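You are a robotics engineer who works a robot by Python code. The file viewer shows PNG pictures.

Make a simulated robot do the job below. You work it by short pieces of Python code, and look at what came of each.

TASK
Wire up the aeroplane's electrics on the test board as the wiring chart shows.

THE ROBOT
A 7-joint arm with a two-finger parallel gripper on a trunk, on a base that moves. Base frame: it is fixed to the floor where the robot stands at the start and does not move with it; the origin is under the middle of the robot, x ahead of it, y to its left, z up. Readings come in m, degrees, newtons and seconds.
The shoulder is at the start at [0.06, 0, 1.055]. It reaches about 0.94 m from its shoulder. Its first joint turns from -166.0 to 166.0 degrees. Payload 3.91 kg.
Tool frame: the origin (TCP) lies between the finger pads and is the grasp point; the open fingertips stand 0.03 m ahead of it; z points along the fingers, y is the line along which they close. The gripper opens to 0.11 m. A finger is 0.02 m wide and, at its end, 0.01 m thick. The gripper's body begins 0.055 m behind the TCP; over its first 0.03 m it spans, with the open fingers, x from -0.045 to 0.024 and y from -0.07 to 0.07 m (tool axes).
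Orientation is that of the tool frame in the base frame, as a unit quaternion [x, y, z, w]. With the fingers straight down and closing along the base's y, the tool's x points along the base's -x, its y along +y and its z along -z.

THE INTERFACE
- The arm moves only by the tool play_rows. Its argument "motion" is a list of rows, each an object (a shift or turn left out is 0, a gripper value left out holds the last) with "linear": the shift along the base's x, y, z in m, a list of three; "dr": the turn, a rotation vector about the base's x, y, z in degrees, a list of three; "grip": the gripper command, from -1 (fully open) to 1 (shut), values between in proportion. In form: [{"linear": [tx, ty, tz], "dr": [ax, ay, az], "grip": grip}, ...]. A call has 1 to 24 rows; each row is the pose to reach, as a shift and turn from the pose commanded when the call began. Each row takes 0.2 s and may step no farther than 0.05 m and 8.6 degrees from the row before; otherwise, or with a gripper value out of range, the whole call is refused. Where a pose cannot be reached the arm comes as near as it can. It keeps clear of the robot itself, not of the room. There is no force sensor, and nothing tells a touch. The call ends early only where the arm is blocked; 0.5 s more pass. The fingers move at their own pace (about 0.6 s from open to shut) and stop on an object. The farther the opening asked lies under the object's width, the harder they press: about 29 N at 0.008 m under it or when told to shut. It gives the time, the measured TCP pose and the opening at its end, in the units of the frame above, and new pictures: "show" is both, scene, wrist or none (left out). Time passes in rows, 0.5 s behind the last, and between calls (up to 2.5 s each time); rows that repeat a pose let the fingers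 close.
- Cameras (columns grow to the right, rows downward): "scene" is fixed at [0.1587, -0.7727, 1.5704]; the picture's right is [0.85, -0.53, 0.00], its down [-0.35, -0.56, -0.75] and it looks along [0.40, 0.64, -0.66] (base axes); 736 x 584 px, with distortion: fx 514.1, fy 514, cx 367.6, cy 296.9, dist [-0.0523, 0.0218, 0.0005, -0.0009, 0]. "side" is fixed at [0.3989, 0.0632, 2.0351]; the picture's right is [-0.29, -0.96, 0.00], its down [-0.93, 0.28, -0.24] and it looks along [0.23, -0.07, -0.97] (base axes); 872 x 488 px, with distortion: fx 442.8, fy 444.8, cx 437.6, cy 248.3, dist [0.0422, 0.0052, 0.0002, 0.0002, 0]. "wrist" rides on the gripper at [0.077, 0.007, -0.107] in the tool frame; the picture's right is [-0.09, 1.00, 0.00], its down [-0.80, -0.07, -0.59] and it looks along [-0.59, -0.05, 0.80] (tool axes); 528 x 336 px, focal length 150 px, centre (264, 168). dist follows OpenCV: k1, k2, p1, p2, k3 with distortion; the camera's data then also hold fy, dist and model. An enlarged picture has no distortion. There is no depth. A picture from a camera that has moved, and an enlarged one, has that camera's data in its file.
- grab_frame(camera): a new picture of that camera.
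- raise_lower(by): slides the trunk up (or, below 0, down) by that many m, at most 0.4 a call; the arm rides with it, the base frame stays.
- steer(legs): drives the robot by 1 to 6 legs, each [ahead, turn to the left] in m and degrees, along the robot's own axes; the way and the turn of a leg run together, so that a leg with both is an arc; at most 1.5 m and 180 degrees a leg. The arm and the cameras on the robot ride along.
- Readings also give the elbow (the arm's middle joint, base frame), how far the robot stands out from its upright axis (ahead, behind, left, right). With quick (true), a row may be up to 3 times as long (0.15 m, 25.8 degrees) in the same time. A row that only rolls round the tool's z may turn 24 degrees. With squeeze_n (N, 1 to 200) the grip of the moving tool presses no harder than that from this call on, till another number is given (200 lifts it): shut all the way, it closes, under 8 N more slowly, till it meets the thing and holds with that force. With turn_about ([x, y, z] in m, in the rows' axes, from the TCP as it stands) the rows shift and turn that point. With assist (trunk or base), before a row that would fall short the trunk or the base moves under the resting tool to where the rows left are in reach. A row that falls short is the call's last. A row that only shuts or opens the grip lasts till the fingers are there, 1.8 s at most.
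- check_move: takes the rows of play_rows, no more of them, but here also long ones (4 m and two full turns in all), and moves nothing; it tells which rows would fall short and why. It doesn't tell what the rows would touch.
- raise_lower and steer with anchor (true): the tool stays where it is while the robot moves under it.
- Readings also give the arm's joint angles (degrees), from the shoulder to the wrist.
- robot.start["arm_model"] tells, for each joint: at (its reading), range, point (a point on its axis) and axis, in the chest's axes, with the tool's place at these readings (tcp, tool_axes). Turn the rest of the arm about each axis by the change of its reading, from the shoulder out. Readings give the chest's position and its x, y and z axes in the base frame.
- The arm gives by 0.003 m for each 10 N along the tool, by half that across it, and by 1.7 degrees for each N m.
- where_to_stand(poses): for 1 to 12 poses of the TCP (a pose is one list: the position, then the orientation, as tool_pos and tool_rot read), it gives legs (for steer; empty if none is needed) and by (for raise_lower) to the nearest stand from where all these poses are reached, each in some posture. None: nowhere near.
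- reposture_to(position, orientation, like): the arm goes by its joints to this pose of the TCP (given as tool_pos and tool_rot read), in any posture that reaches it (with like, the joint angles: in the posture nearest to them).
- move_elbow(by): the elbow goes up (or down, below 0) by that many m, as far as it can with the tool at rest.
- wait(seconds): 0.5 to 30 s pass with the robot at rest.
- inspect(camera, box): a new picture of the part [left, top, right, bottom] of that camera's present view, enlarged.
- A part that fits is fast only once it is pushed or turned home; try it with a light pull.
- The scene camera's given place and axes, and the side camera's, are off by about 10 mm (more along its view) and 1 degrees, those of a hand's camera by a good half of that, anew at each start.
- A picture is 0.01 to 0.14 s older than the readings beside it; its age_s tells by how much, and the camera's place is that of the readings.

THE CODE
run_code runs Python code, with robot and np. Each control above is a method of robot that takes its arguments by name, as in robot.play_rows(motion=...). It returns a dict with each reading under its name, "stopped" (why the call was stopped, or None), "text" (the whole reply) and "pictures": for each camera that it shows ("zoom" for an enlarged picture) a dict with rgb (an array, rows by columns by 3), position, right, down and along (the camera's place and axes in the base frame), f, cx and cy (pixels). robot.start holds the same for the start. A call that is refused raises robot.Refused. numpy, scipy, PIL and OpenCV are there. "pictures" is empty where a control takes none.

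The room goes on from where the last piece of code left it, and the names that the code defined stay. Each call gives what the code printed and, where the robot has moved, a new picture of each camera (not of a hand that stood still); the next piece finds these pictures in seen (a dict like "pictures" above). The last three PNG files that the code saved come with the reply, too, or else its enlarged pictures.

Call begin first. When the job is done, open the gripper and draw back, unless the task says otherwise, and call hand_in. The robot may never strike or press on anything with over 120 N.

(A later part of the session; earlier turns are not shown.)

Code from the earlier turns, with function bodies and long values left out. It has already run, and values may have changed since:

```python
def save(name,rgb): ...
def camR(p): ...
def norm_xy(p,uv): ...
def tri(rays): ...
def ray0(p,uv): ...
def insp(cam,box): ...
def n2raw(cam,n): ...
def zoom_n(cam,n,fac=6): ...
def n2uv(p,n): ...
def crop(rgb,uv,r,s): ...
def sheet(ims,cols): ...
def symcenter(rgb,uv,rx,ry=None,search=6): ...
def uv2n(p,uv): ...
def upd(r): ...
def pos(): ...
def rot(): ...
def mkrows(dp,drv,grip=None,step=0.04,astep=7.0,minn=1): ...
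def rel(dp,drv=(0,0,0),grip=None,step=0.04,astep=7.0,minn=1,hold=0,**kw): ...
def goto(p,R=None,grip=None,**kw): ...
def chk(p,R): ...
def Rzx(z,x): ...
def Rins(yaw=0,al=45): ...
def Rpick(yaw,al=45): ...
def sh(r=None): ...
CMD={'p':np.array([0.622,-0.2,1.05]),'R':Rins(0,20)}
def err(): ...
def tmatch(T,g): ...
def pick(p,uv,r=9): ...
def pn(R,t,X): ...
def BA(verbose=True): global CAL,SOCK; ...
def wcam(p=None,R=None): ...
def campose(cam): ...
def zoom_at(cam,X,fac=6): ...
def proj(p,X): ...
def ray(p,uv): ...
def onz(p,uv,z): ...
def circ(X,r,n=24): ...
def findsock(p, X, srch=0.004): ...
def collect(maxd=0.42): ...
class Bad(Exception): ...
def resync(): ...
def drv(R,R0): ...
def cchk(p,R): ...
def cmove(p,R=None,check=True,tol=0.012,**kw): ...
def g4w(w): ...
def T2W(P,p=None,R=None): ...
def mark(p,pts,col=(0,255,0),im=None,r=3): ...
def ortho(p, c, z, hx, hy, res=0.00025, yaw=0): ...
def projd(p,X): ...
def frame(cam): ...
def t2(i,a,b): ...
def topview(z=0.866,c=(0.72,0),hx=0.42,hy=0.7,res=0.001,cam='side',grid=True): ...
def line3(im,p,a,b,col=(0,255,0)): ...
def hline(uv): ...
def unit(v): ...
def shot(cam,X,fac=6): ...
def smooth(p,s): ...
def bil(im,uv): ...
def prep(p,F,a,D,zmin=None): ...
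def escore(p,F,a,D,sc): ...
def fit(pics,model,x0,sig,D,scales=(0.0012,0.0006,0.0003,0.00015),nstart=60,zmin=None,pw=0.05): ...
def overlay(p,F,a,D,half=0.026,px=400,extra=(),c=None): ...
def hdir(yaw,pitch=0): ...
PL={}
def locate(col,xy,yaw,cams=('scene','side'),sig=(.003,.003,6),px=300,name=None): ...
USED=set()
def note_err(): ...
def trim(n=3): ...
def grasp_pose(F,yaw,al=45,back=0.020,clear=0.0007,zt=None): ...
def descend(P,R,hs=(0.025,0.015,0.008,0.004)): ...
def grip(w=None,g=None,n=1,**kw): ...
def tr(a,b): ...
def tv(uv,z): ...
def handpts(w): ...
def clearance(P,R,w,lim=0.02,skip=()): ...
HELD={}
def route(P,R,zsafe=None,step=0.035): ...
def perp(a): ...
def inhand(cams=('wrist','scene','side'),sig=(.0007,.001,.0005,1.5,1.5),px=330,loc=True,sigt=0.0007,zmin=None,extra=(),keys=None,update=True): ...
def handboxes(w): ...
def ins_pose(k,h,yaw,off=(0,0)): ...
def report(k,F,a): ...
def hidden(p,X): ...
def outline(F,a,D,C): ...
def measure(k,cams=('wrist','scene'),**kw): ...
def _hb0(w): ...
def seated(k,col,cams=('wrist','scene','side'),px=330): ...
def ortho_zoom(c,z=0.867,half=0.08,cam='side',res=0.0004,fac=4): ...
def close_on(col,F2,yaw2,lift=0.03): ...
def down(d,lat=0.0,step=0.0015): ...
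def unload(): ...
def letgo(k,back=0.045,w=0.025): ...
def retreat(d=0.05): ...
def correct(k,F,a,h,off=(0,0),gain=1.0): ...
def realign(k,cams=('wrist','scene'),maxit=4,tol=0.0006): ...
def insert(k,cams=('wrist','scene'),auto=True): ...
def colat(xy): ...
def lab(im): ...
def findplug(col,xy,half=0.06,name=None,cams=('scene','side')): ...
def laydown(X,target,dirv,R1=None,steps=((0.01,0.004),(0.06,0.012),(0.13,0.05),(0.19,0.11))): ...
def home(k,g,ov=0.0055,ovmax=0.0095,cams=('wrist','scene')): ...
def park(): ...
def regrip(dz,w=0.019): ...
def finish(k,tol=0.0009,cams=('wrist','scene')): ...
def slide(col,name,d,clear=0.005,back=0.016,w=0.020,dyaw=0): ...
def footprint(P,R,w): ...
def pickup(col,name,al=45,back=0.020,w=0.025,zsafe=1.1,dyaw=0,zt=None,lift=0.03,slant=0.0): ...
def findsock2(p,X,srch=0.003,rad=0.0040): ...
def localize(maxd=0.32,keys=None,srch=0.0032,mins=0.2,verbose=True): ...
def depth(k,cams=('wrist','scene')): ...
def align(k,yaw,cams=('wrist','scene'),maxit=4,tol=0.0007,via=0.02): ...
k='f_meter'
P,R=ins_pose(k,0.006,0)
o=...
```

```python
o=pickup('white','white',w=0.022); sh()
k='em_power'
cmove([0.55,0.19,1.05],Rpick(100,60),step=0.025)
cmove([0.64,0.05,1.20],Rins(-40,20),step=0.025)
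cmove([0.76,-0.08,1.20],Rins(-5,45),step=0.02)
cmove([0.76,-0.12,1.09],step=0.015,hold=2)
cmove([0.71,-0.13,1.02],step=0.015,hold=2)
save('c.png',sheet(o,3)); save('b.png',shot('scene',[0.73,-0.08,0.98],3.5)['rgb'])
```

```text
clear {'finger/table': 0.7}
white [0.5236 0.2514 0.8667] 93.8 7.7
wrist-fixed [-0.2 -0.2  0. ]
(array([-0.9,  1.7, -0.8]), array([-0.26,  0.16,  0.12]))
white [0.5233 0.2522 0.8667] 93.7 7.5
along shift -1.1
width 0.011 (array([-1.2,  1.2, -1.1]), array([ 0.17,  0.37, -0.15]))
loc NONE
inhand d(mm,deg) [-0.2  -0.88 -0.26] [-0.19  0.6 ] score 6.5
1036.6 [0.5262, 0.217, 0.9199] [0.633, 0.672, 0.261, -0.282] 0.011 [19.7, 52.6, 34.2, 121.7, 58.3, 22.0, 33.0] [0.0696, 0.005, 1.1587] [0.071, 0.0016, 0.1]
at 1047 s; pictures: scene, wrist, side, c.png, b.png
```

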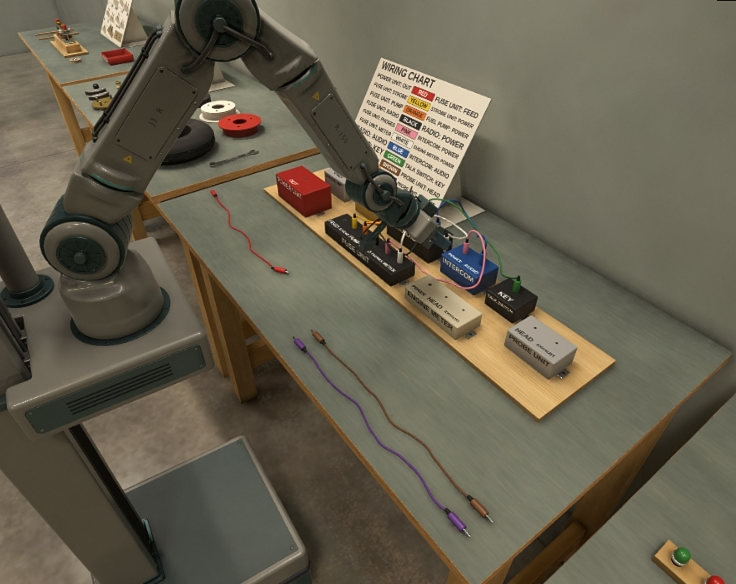

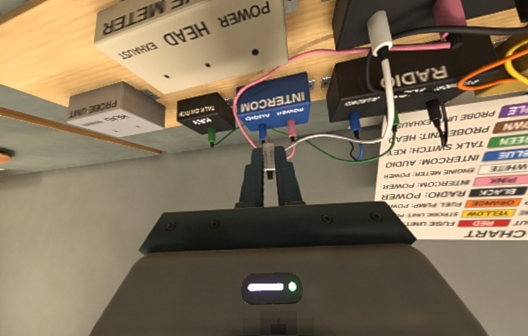

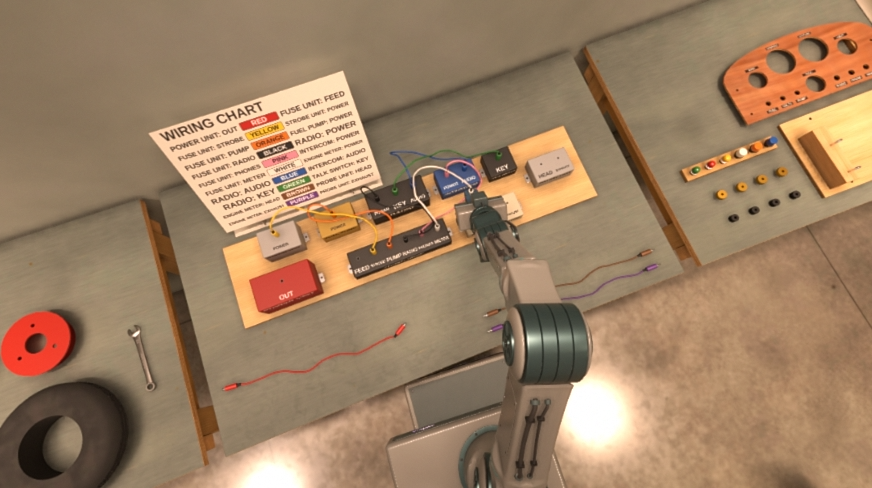

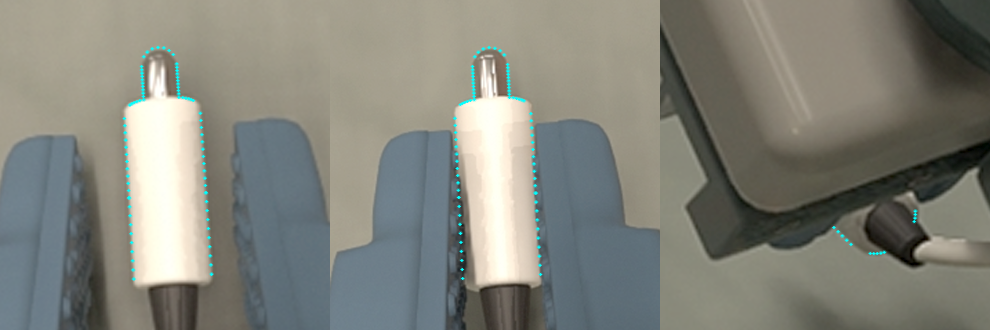

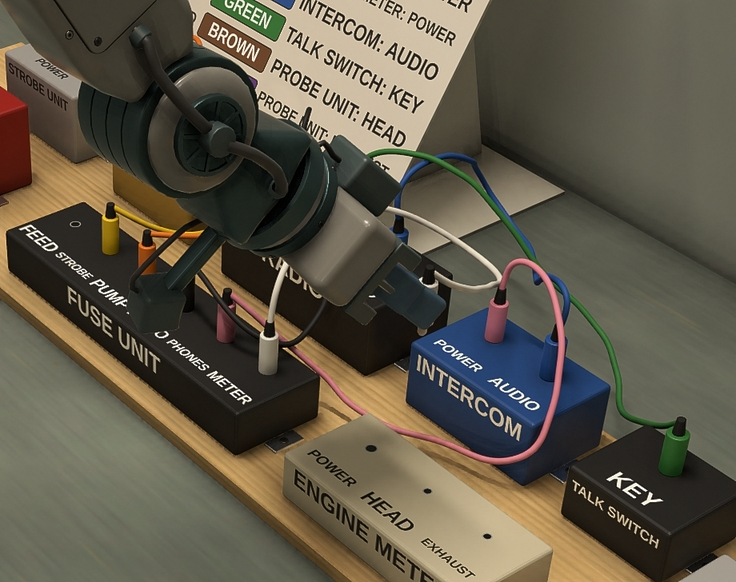

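```python
o=align(k,-12,via=0.02); save('b.png',sheet(o,2))
g=finish(k)
```

```text
clear {'finger/em': 4.7}
loc 3 [-0.   1.3 -0.2] res 0.3 | inhand d(mm,deg) [ 0.39 -0.03 -0.  ] [0.29 0.19] score 10.4
tip-socket mm [-0.59 -1.48 10.13] tilt deg [-0.34  0.2 ]
loc 3 [ 0.2  0.7 -0.2] res 0.3 | inhand d(mm,deg) [0.05 0.14 0.05] [0.06 0.13] score 10.1
tip-socket mm [ 0.82 -0.95  2.44] tilt deg [-0.12  0.11]
loc 3 [ 0.6 -1.3  0.1] res 0.3 | inhand d(mm,deg) [0.08 0.13 0.04] [0.07 0.12] score 9.8
tip-socket mm [-0.1  -0.56  2.36] tilt deg [ 0.32 -0.11]
loc 3 [0.6 0.8 0.4] res 2.6 | inhand d(mm,deg) [-0.18  0.11  0.01] [-0.24  0.14] score 9.0
  shoulder above face mm 6.87 lateral [0.3 0.1] err [-0.8 -3.3  3.1]
  entered mm 2.6 of 5.5
NOT ENTERED
at 1055 s; pictures: scene, wrist, side, b.png, a.png
```

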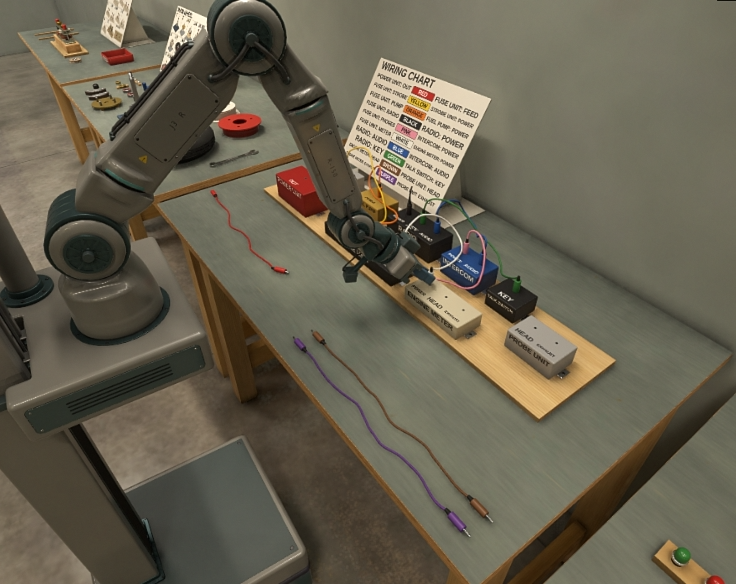

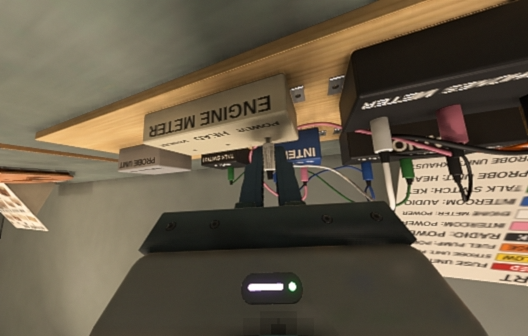

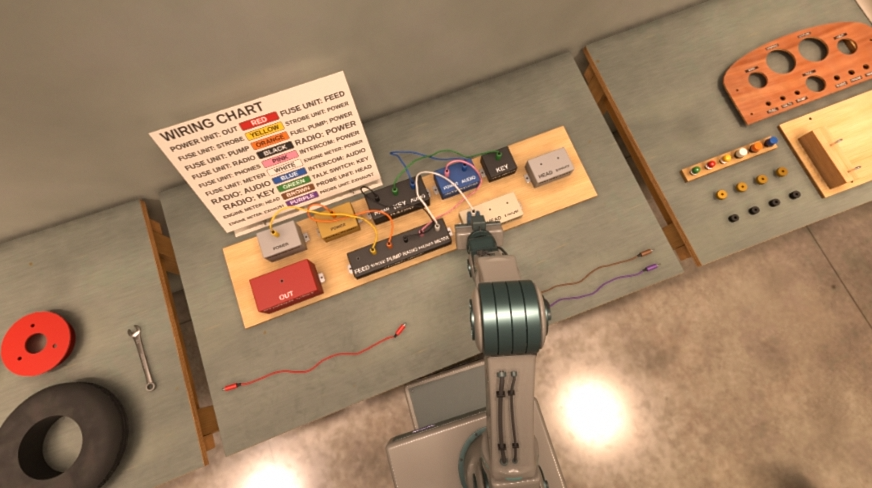

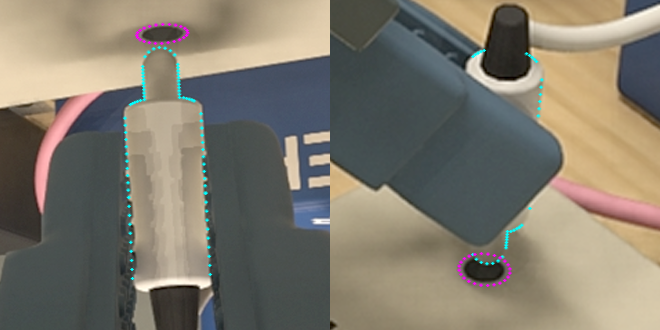

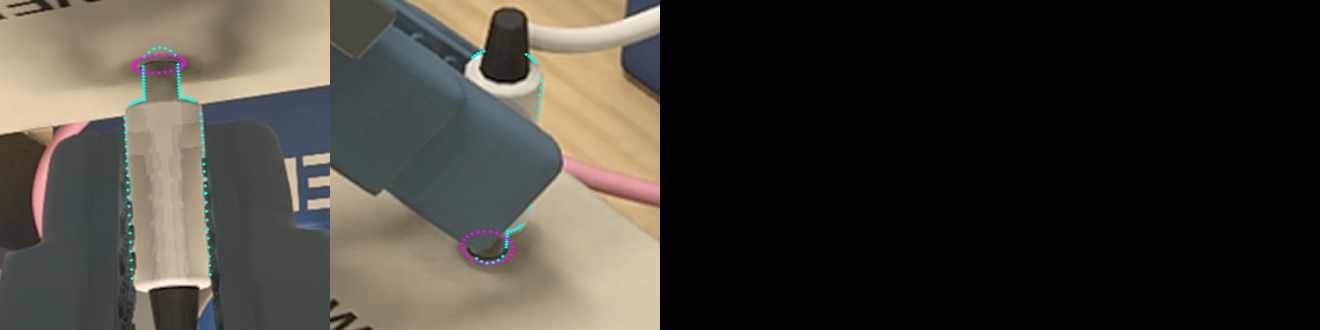

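```python
g,o=home(k,g)
if g<0.0002: o+=letgo(k)
save('a.png',sheet(o,4))
```

```text
loc 2 [0.2 0.1 0.2] res 0.2 | inhand d(mm,deg) [-0.1  -2.46  0.06] [ 0.01 -0.  ] score 6.4
  shoulder above face mm 1.82 lateral [ 0.4 -0.1] err [-1.7 -2.4  8.2]
loc 2 [0.4 0.1 0.2] res 0.1 | inhand d(mm,deg) [-0.02 -2.61  0.07] [-0.03  0.01] score 6.4
  shoulder above face mm 1.76 lateral [ 0.8 -0.2] err [-2.1 -2.3  9.9]
loc 2 [-0.3 -1.  -0.3] res 0.2 | inhand d(mm,deg) [-0.22 -3.75  0.08] [-0.08 -0.  ] score 6.9
  shoulder above face mm 1.91 lateral [ 1.4 -0.3] err [-1.7 -1.3 11.2]
at 1060 s; pictures: scene, wrist, side, a.png
```

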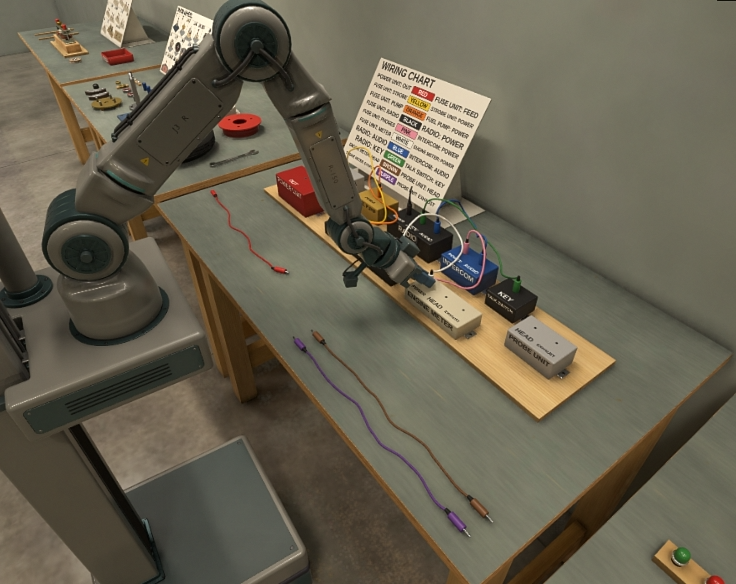

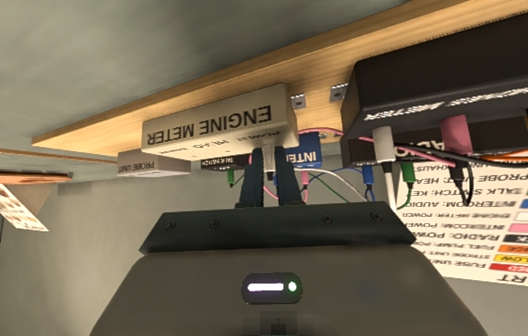

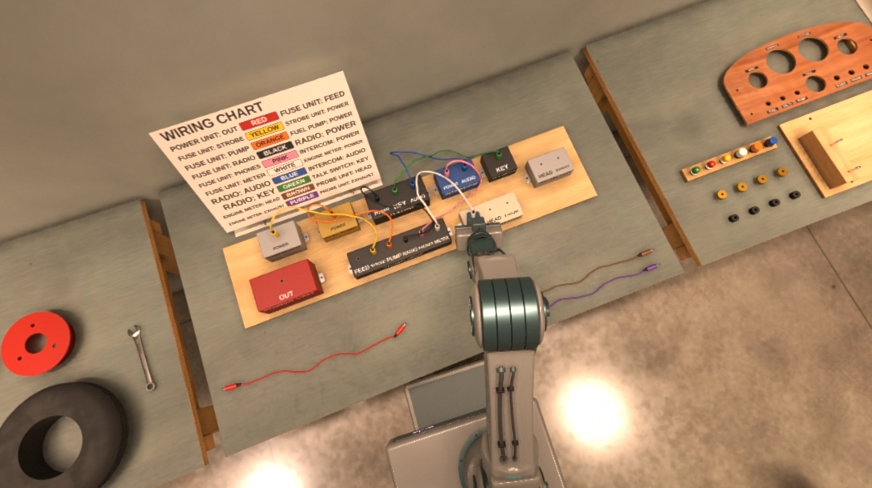

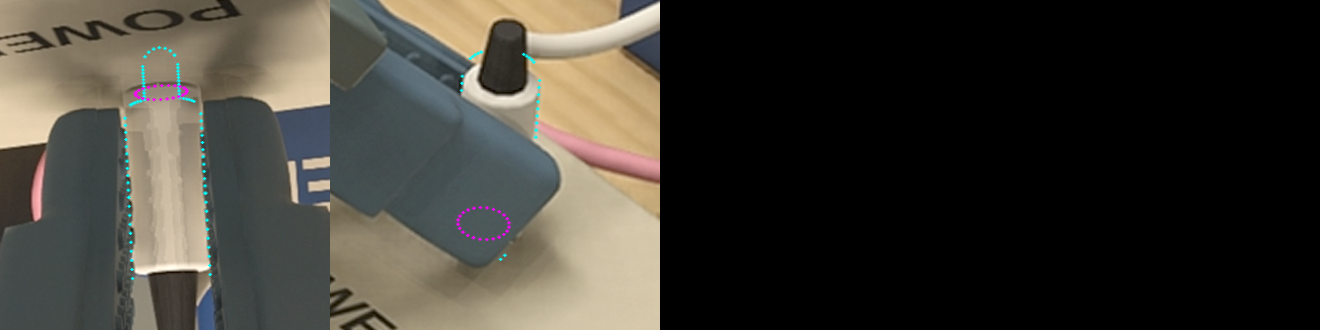

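```python
HELD['ov']=(0.0085,HELD['ov'][1])
o=letgo(k); p=shot('wrist',SOCK[k],6); q=shot('scene',SOCK[k],6)
save('a.png',sheet(o+[crop(p['rgb'],proj(p,SOCK[k]),55,3),crop(q['rgb'],proj(q,SOCK[k]),41,4)],4))
```

```text
SEATED em_power white shoulder above face mm -0.38 xy [ 0.01 -0.15] tilt [-1.7 -0.2] score 9.9
at 1064 s; pictures: scene, wrist, side, a.png
```

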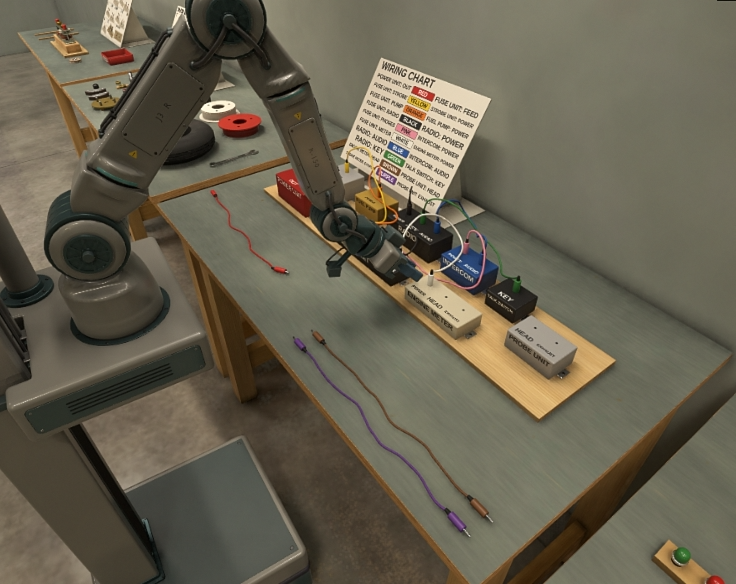

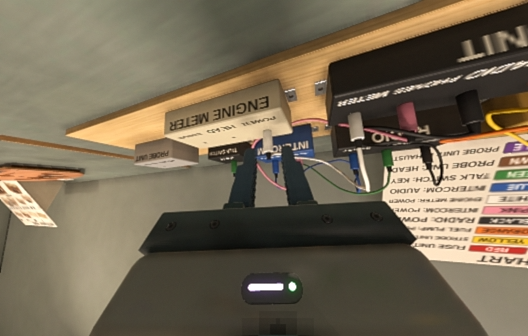

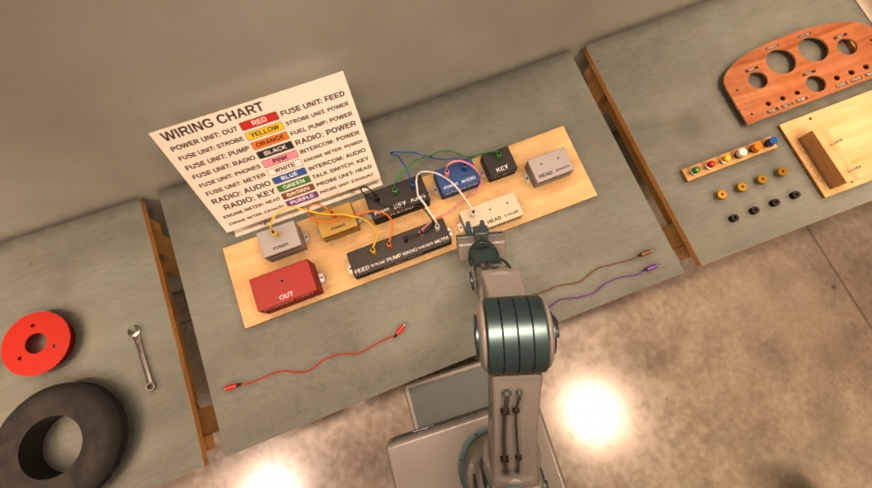

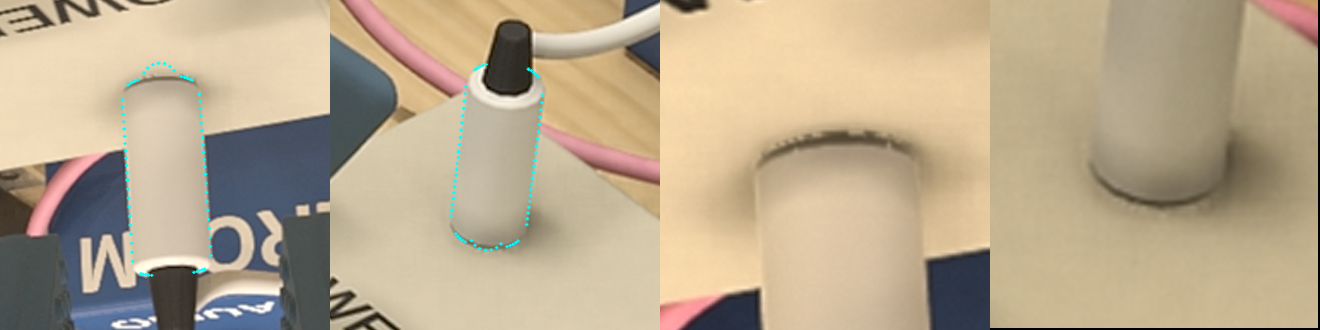

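```python
retreat(0.04); park()
o=findplug('brown',(0.446,-0.108),name='brownL')
o+=pickup('brown','brownL',w=0.023); sh()
k='probe_head'
cmove([0.50,-0.20,1.05],Rpick(100,60),step=0.025)
cmove([0.63,-0.29,1.09],Rins(-50,20),step=0.025)
cmove([0.735,-0.33,1.01],Rins(-25,45),step=0.025); sh()
save('c.png',sheet(o,5))
o=align(k,-25,tol=0.0005); save('b.png',sheet(o,2))
```

```text
parked [64.5, 6.9, 8.1, 100.4, 2.3, 69.0, -37.3]
brown [ 0.4445 -0.096   0.8667] 94.4 14.1
clear {'finger/table': 0.7}
brown [ 0.4443 -0.0951  0.8667] 94.7 6.9
wrist-fixed [-0.2  0.9  0. ]
(array([-0.2,  0.8,  1.5]), array([0.02, 0.35, 0.03]))
brown [ 0.4437 -0.0956  0.8667] 94.5 6.4
along shift -0.3
width 0.0105 (array([0.1, 0.9, 1.3]), array([ 0.11, -0.08,  0.02]))
loc NONE
inhand d(mm,deg) [-0.29 -0.67 -0.32] [-0.21 -0.18] score 5.8
1085.5 [0.4463, -0.1314, 0.9213] [0.627, 0.678, 0.261, -0.281] 0.0105 [46.0, 46.7, 6.6, 118.0, 32.1, 54.4, 17.4] [0.0693, 0.0046, 1.1584] [0.071, 0.0016, 0.1]
1091.2 [0.7316, -0.3299, 1.0106] [0.202, 0.902, -0.082, 0.374] 0.0105 [33.4, 44.6, 4.3, 96.2, -16.5, -5.8, 10.8] [0.0694, 0.0048, 1.1584] [0.071, 0.0016, 0.1]
clear {'finger/probe': 5.1}
loc 2 [-0.3 -0.8 -0.2] res 0.2 | inhand d(mm,deg) [-0.91  0.07  0.06] [1.09 2.57] score 7.5
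tip-socket mm [0.05 1.12 9.28] tilt deg [-0.16  3.07]
loc 2 [ 0.3  0.8 -0.7] res 0.1 | inhand d(mm,deg) [-1.52  0.27  0.02] [1.18 2.37] score 8.3
tip-socket mm [-0.29 -0.47  2.09] tilt deg [-0.21  0.11]
loc 2 [0.4 0.2 0.6] res 0.2 | inhand d(mm,deg) [-1.15  0.18  0.06] [0.82 2.19] score 8.5
tip-socket mm [0.95 0.35 1.77] tilt deg [ 0.42 -0.43]
loc 2 [0.5 0.3 0.7] res 0.3 | inhand d(mm,deg) [-1.29  0.22  0.06] [1.03 2.18] score 8.3
tip-socket mm [0.95 0.34 1.7 ] tilt deg [-0.27 -0.2 ]
at 1101 s; pictures: scene, wrist, side, c.png, b.png
```

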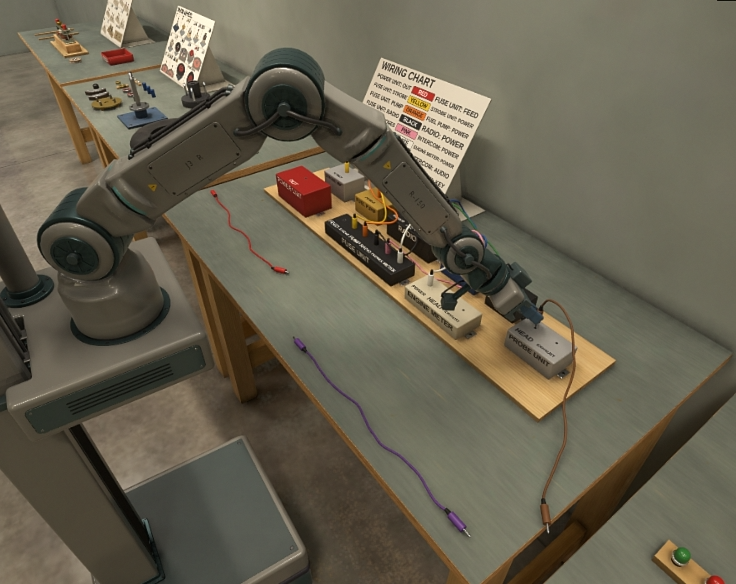

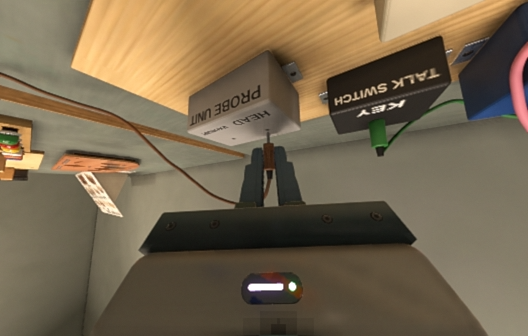

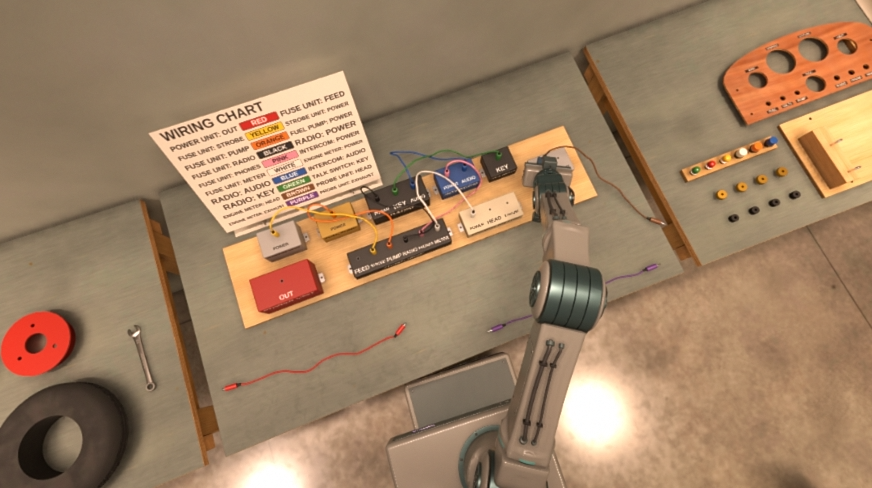

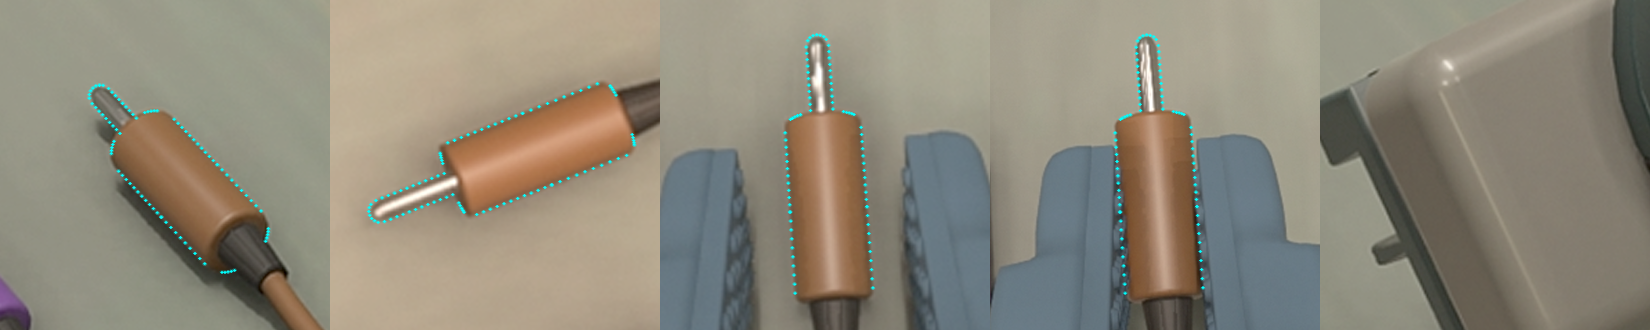

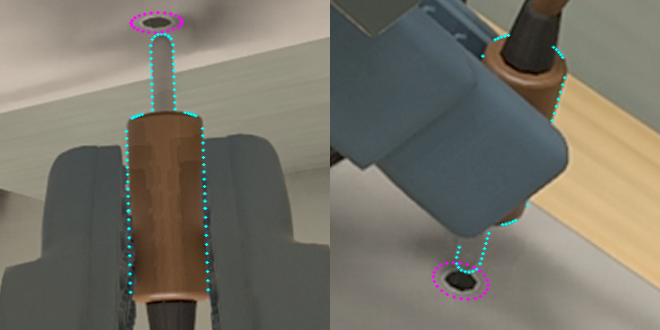

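```python
save('a.png',sheet([ortho_zoom((0.57,-0.59)),shot('scene',[0.56,-0.6,0.867],5)['rgb'][92:493,118:618]],2))
```

```text
at 1101 s; pictures: a.png
```

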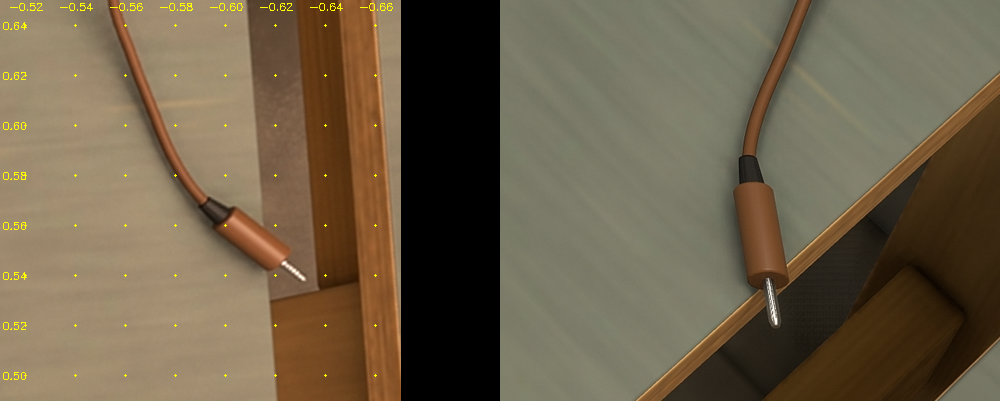

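```python
cmove(CMD['p']+[0,0,0.04],step=0.01)
cmove([0.70,-0.33,1.15],Rins(-30,45),step=0.015)
cmove([0.62,-0.35,1.28],Rins(-35,45),step=0.015)
cmove([0.54,-0.40,1.39],Rins(-40,45),step=0.012)
cmove([0.52,-0.42,1.37],step=0.01); upd(robot.wait(seconds=8)); sh()
pa=shot('scene',[0.52,-0.46,0.93],4); pb=shot('side',[0.52,-0.46,0.93],5); save('b.png',sheet([pa['rgb'],pb['rgb']],2))
```

```text
1119.3 [0.5195, -0.42, 1.3681] [0.314, 0.87, -0.126, 0.358] 0.0105 [60.1, 7.0, 11.1, 91.9, 9.6, 37.5, -15.1] [0.0693, 0.0046, 1.1584] [0.071, 0.0016, 0.1]
at 1119 s; pictures: scene, wrist, side, b.png
```

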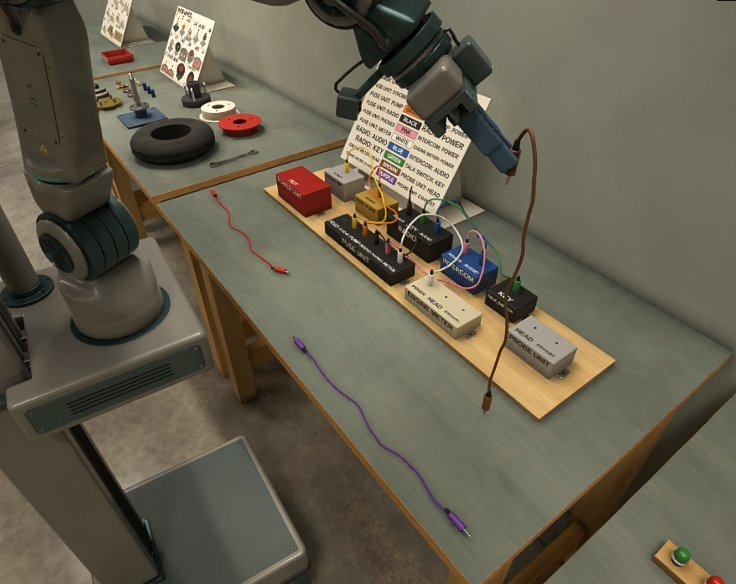

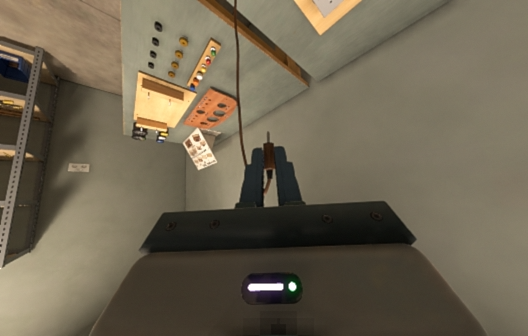

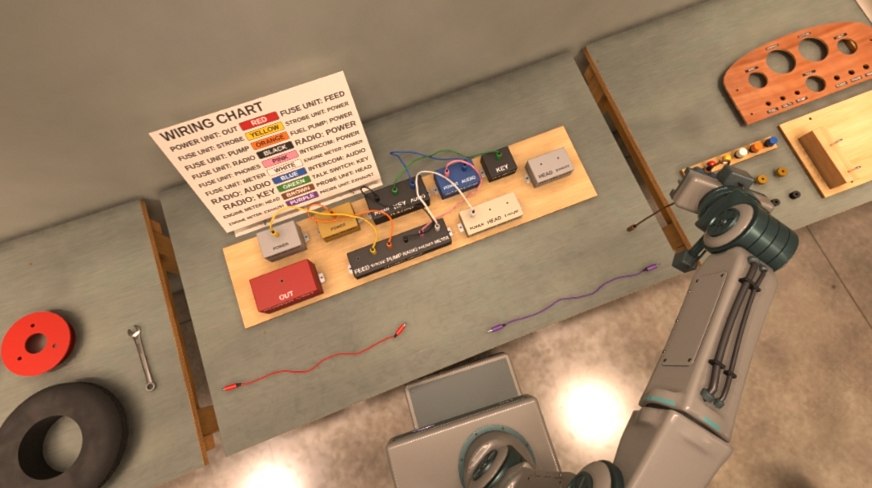

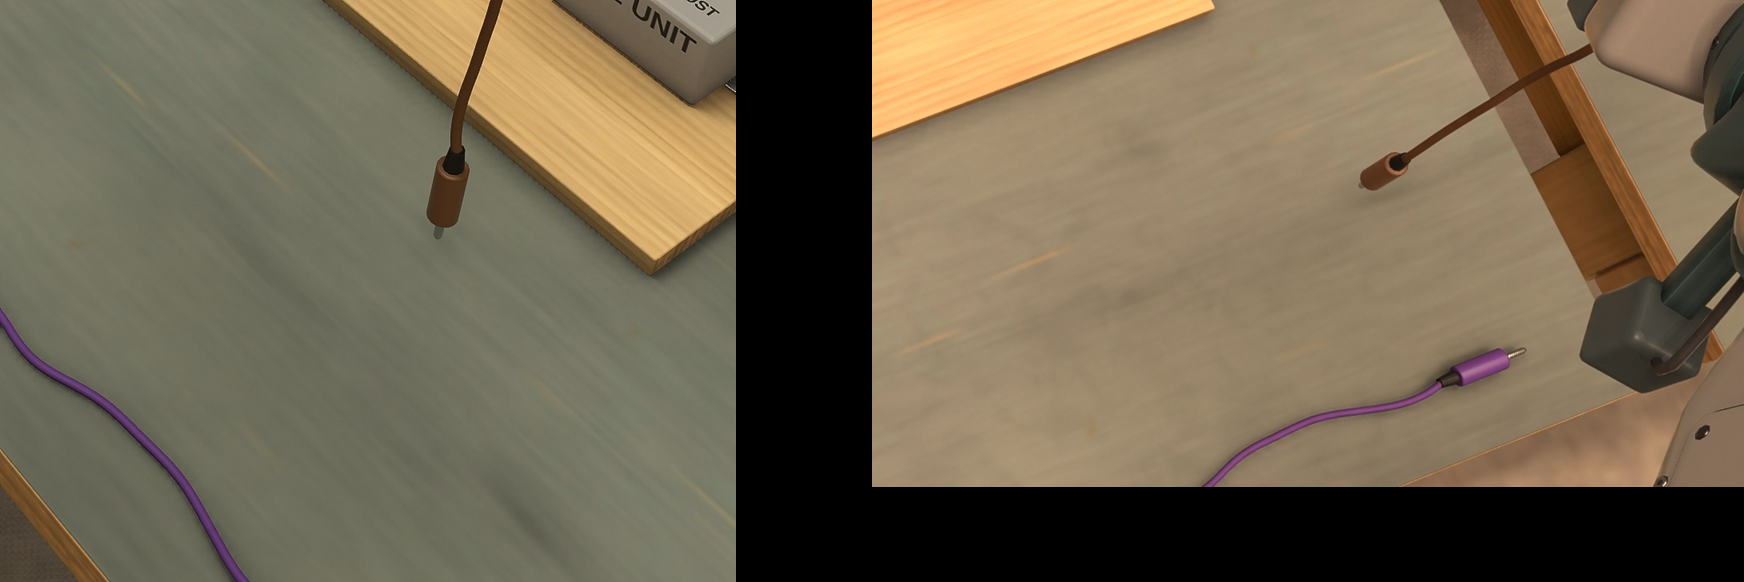

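```python
X,e=tri([ray(pa,(437,239)),ray(pb,(487,187))]);print(X,e)
import inspect
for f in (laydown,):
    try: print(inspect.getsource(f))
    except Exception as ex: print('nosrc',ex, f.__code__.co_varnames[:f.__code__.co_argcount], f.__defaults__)
print(CMD, HELD, USED)
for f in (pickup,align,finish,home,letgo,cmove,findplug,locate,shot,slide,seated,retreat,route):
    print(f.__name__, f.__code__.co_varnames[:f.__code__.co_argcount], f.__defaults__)
```

```text
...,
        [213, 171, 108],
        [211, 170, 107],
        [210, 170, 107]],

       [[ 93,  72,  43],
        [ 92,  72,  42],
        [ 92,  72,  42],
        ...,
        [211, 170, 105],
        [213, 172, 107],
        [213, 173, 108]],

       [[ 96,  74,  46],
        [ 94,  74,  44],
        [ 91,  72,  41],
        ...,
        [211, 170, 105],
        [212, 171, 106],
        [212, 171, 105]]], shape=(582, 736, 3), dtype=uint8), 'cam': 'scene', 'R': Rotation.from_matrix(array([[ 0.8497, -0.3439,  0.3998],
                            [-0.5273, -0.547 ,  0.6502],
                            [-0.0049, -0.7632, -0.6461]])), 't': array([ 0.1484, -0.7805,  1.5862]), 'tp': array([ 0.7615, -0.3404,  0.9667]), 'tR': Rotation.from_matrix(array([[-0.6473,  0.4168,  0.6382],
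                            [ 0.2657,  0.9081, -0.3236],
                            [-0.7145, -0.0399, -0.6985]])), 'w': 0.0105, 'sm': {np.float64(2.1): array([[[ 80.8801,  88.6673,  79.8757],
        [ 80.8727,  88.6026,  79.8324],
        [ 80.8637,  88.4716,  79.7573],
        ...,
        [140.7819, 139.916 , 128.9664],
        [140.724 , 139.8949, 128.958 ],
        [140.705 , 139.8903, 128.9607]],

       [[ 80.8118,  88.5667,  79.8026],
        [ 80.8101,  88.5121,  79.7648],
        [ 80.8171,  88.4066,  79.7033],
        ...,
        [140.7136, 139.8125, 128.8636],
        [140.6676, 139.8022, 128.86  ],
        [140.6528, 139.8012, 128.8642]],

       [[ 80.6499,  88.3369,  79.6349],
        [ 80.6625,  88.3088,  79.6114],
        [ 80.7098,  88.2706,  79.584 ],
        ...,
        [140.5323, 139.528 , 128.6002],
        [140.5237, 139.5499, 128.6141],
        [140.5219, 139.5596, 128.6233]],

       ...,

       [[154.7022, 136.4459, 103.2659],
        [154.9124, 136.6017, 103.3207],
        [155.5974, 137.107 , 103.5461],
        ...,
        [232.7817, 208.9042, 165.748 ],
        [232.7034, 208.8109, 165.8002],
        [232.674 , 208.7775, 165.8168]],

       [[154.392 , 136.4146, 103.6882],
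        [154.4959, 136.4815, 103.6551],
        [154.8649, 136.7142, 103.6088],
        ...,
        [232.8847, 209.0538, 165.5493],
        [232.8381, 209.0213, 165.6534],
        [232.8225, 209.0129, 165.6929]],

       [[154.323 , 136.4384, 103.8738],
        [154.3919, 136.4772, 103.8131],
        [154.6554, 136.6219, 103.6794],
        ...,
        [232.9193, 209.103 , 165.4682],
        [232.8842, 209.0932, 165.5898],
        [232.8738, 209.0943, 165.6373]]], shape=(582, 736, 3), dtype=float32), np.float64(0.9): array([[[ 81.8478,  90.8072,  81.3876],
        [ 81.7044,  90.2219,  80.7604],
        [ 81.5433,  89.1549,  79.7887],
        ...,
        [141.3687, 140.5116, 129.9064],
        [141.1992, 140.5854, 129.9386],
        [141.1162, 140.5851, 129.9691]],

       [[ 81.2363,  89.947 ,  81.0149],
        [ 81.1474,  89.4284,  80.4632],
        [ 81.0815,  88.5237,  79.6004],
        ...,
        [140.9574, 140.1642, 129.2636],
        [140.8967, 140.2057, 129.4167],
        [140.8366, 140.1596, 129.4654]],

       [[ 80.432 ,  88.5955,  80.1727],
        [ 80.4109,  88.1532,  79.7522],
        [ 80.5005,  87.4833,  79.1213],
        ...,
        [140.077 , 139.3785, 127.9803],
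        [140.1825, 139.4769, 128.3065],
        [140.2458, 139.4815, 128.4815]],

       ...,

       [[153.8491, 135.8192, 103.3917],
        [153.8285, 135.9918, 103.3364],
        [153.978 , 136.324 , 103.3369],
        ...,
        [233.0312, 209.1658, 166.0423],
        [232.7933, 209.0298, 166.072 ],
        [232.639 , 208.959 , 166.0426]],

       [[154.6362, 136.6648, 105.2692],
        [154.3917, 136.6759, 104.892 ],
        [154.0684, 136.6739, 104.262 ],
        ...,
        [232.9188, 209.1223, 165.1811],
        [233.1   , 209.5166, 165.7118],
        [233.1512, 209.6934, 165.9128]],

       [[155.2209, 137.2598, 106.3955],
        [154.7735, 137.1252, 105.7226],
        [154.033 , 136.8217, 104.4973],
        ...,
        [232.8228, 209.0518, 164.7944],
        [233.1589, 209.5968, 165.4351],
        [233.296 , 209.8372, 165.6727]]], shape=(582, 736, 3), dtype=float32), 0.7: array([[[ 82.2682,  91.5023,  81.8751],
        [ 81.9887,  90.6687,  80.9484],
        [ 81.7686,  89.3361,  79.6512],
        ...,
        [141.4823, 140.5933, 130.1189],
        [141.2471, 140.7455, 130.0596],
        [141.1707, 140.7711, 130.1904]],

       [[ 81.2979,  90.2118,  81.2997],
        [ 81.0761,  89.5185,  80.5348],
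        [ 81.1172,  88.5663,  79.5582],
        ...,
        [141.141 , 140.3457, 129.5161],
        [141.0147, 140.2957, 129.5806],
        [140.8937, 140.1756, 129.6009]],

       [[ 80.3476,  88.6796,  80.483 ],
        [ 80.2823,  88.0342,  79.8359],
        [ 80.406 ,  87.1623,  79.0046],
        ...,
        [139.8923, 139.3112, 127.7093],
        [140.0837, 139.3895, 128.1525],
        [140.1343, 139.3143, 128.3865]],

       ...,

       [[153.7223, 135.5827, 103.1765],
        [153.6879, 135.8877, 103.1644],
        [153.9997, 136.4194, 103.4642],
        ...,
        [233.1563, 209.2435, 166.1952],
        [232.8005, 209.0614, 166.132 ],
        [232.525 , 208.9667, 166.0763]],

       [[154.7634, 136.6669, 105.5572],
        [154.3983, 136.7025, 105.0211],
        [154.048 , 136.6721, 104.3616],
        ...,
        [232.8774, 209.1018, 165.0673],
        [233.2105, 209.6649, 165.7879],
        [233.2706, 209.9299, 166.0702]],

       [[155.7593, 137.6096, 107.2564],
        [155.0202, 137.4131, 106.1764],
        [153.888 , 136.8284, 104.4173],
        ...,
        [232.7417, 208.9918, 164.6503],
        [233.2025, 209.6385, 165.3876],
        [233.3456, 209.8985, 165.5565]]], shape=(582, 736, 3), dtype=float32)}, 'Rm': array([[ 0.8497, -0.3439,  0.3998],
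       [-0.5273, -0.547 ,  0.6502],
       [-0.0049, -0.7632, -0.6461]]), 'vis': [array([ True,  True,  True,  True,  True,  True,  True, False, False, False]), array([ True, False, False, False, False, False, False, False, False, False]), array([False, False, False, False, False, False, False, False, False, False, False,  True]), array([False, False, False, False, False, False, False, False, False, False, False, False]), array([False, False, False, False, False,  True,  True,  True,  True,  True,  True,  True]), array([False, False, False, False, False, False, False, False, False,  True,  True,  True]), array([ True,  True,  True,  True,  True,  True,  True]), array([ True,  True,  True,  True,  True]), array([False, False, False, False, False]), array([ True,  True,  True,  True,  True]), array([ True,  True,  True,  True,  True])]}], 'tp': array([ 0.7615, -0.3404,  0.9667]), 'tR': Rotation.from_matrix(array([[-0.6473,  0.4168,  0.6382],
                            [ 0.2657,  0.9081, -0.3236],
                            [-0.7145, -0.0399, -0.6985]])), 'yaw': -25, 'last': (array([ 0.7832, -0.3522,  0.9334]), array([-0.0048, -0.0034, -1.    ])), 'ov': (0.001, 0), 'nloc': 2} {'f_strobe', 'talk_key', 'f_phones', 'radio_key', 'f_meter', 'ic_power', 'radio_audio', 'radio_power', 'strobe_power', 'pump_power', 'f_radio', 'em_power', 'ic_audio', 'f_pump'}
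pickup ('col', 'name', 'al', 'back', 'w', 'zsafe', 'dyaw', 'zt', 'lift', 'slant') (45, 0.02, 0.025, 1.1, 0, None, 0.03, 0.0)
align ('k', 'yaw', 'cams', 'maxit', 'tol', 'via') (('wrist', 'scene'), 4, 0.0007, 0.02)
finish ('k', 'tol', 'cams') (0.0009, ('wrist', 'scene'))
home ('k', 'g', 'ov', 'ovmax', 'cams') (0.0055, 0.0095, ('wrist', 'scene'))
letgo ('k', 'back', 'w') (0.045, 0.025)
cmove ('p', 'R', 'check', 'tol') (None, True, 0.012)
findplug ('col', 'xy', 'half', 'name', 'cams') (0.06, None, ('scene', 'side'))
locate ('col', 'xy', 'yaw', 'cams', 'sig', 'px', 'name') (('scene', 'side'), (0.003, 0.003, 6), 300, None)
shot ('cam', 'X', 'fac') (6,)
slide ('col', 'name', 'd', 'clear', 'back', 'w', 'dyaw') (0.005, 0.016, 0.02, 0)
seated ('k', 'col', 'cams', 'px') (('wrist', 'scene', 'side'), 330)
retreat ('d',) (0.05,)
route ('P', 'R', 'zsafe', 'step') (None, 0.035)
at 1119 s; pictures: none, as the robot has not moved
```

```python
laydown(X,(0.53,-0.468),(0,1))
print(CMD['p'])
```

```text
[ 0.514  -0.2225  1.1536]
at 1130 s; pictures: scene, wrist, side
```

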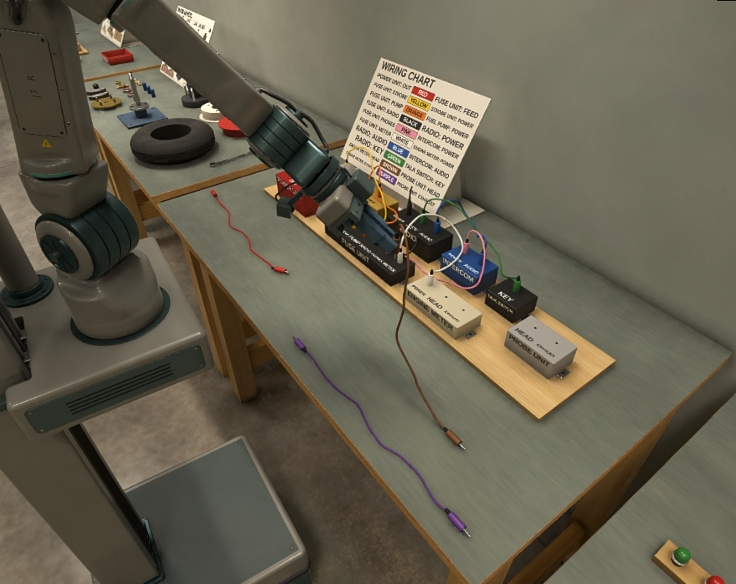

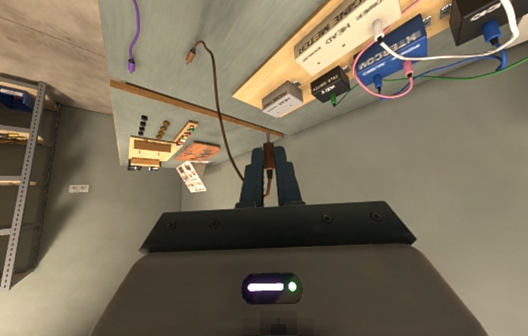

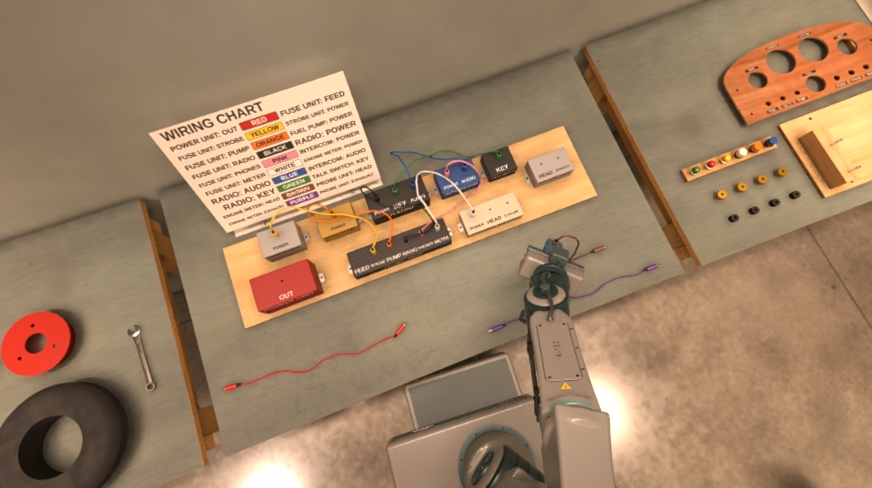

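```python
cmove((0.57,-0.25,1.125),Rins(-33,45),step=0.02)
cmove((0.63,-0.29,1.085),Rins(-28,45),step=0.02)
cmove((0.735,-0.33,1.01),Rins(-25,45),step=0.015)
print(err())
```

```text
(array([-0.6, -0.7, -1.4]), array([0.33, 0.3 , 0.24]))
at 1135 s; pictures: scene, wrist, side
```

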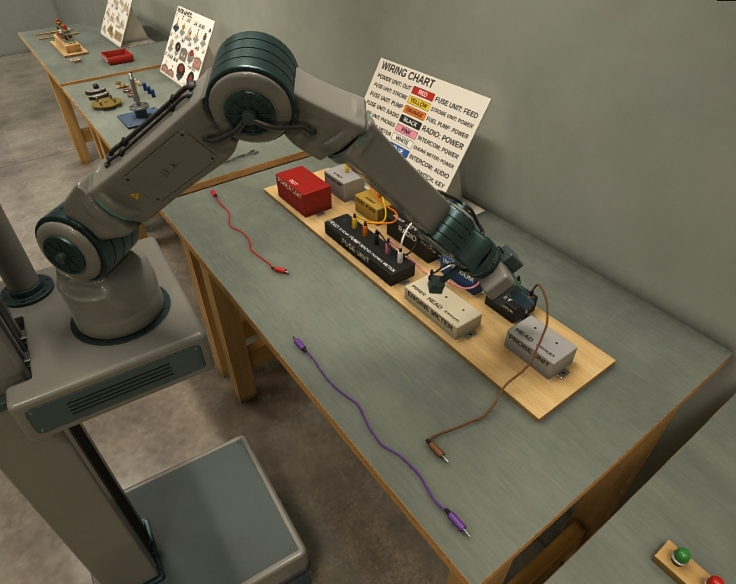

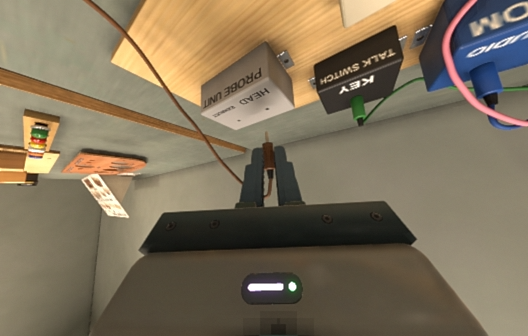

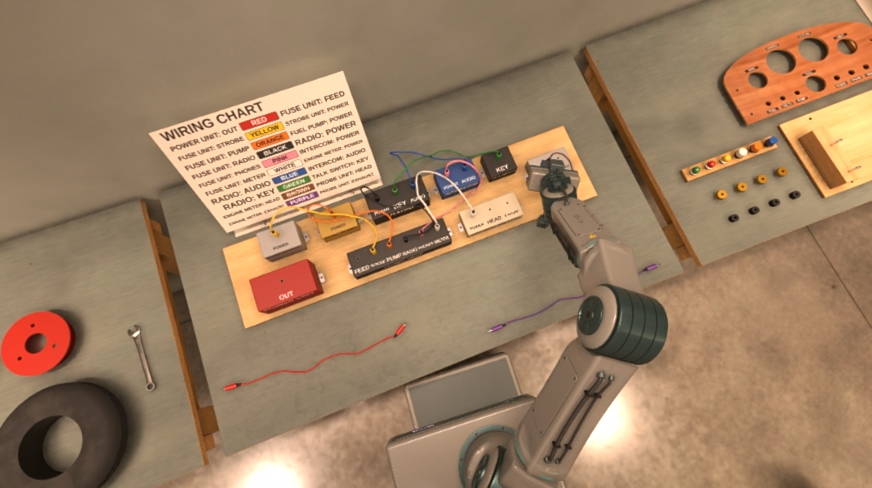

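```python
k='probe_head'; o=align(k,-25,tol=0.0005)
```

```text
clear {'finger/probe': 4.4}
loc 2 [-1.   1.  -0.8] res 0.3 | inhand d(mm,deg) [ 0.33  0.35 -0.34] [ 0.49 -1.68] score 8.7
tip-socket mm [-1.19 -1.87  8.84] tilt deg [-1.19 -1.13]
loc 2 [ 0.3 -0.  -0.3] res 0.1 | inhand d(mm,deg) [-0.03  0.48 -0.22] [ 0.49 -2.15] score 8.1
tip-socket mm [0.32 0.31 3.33] tilt deg [-0.25 -0.29]
at 1141 s; pictures: scene, wrist, side, 2195_zoom.png, 2196_zoom.png, 2197_zoom.png
```

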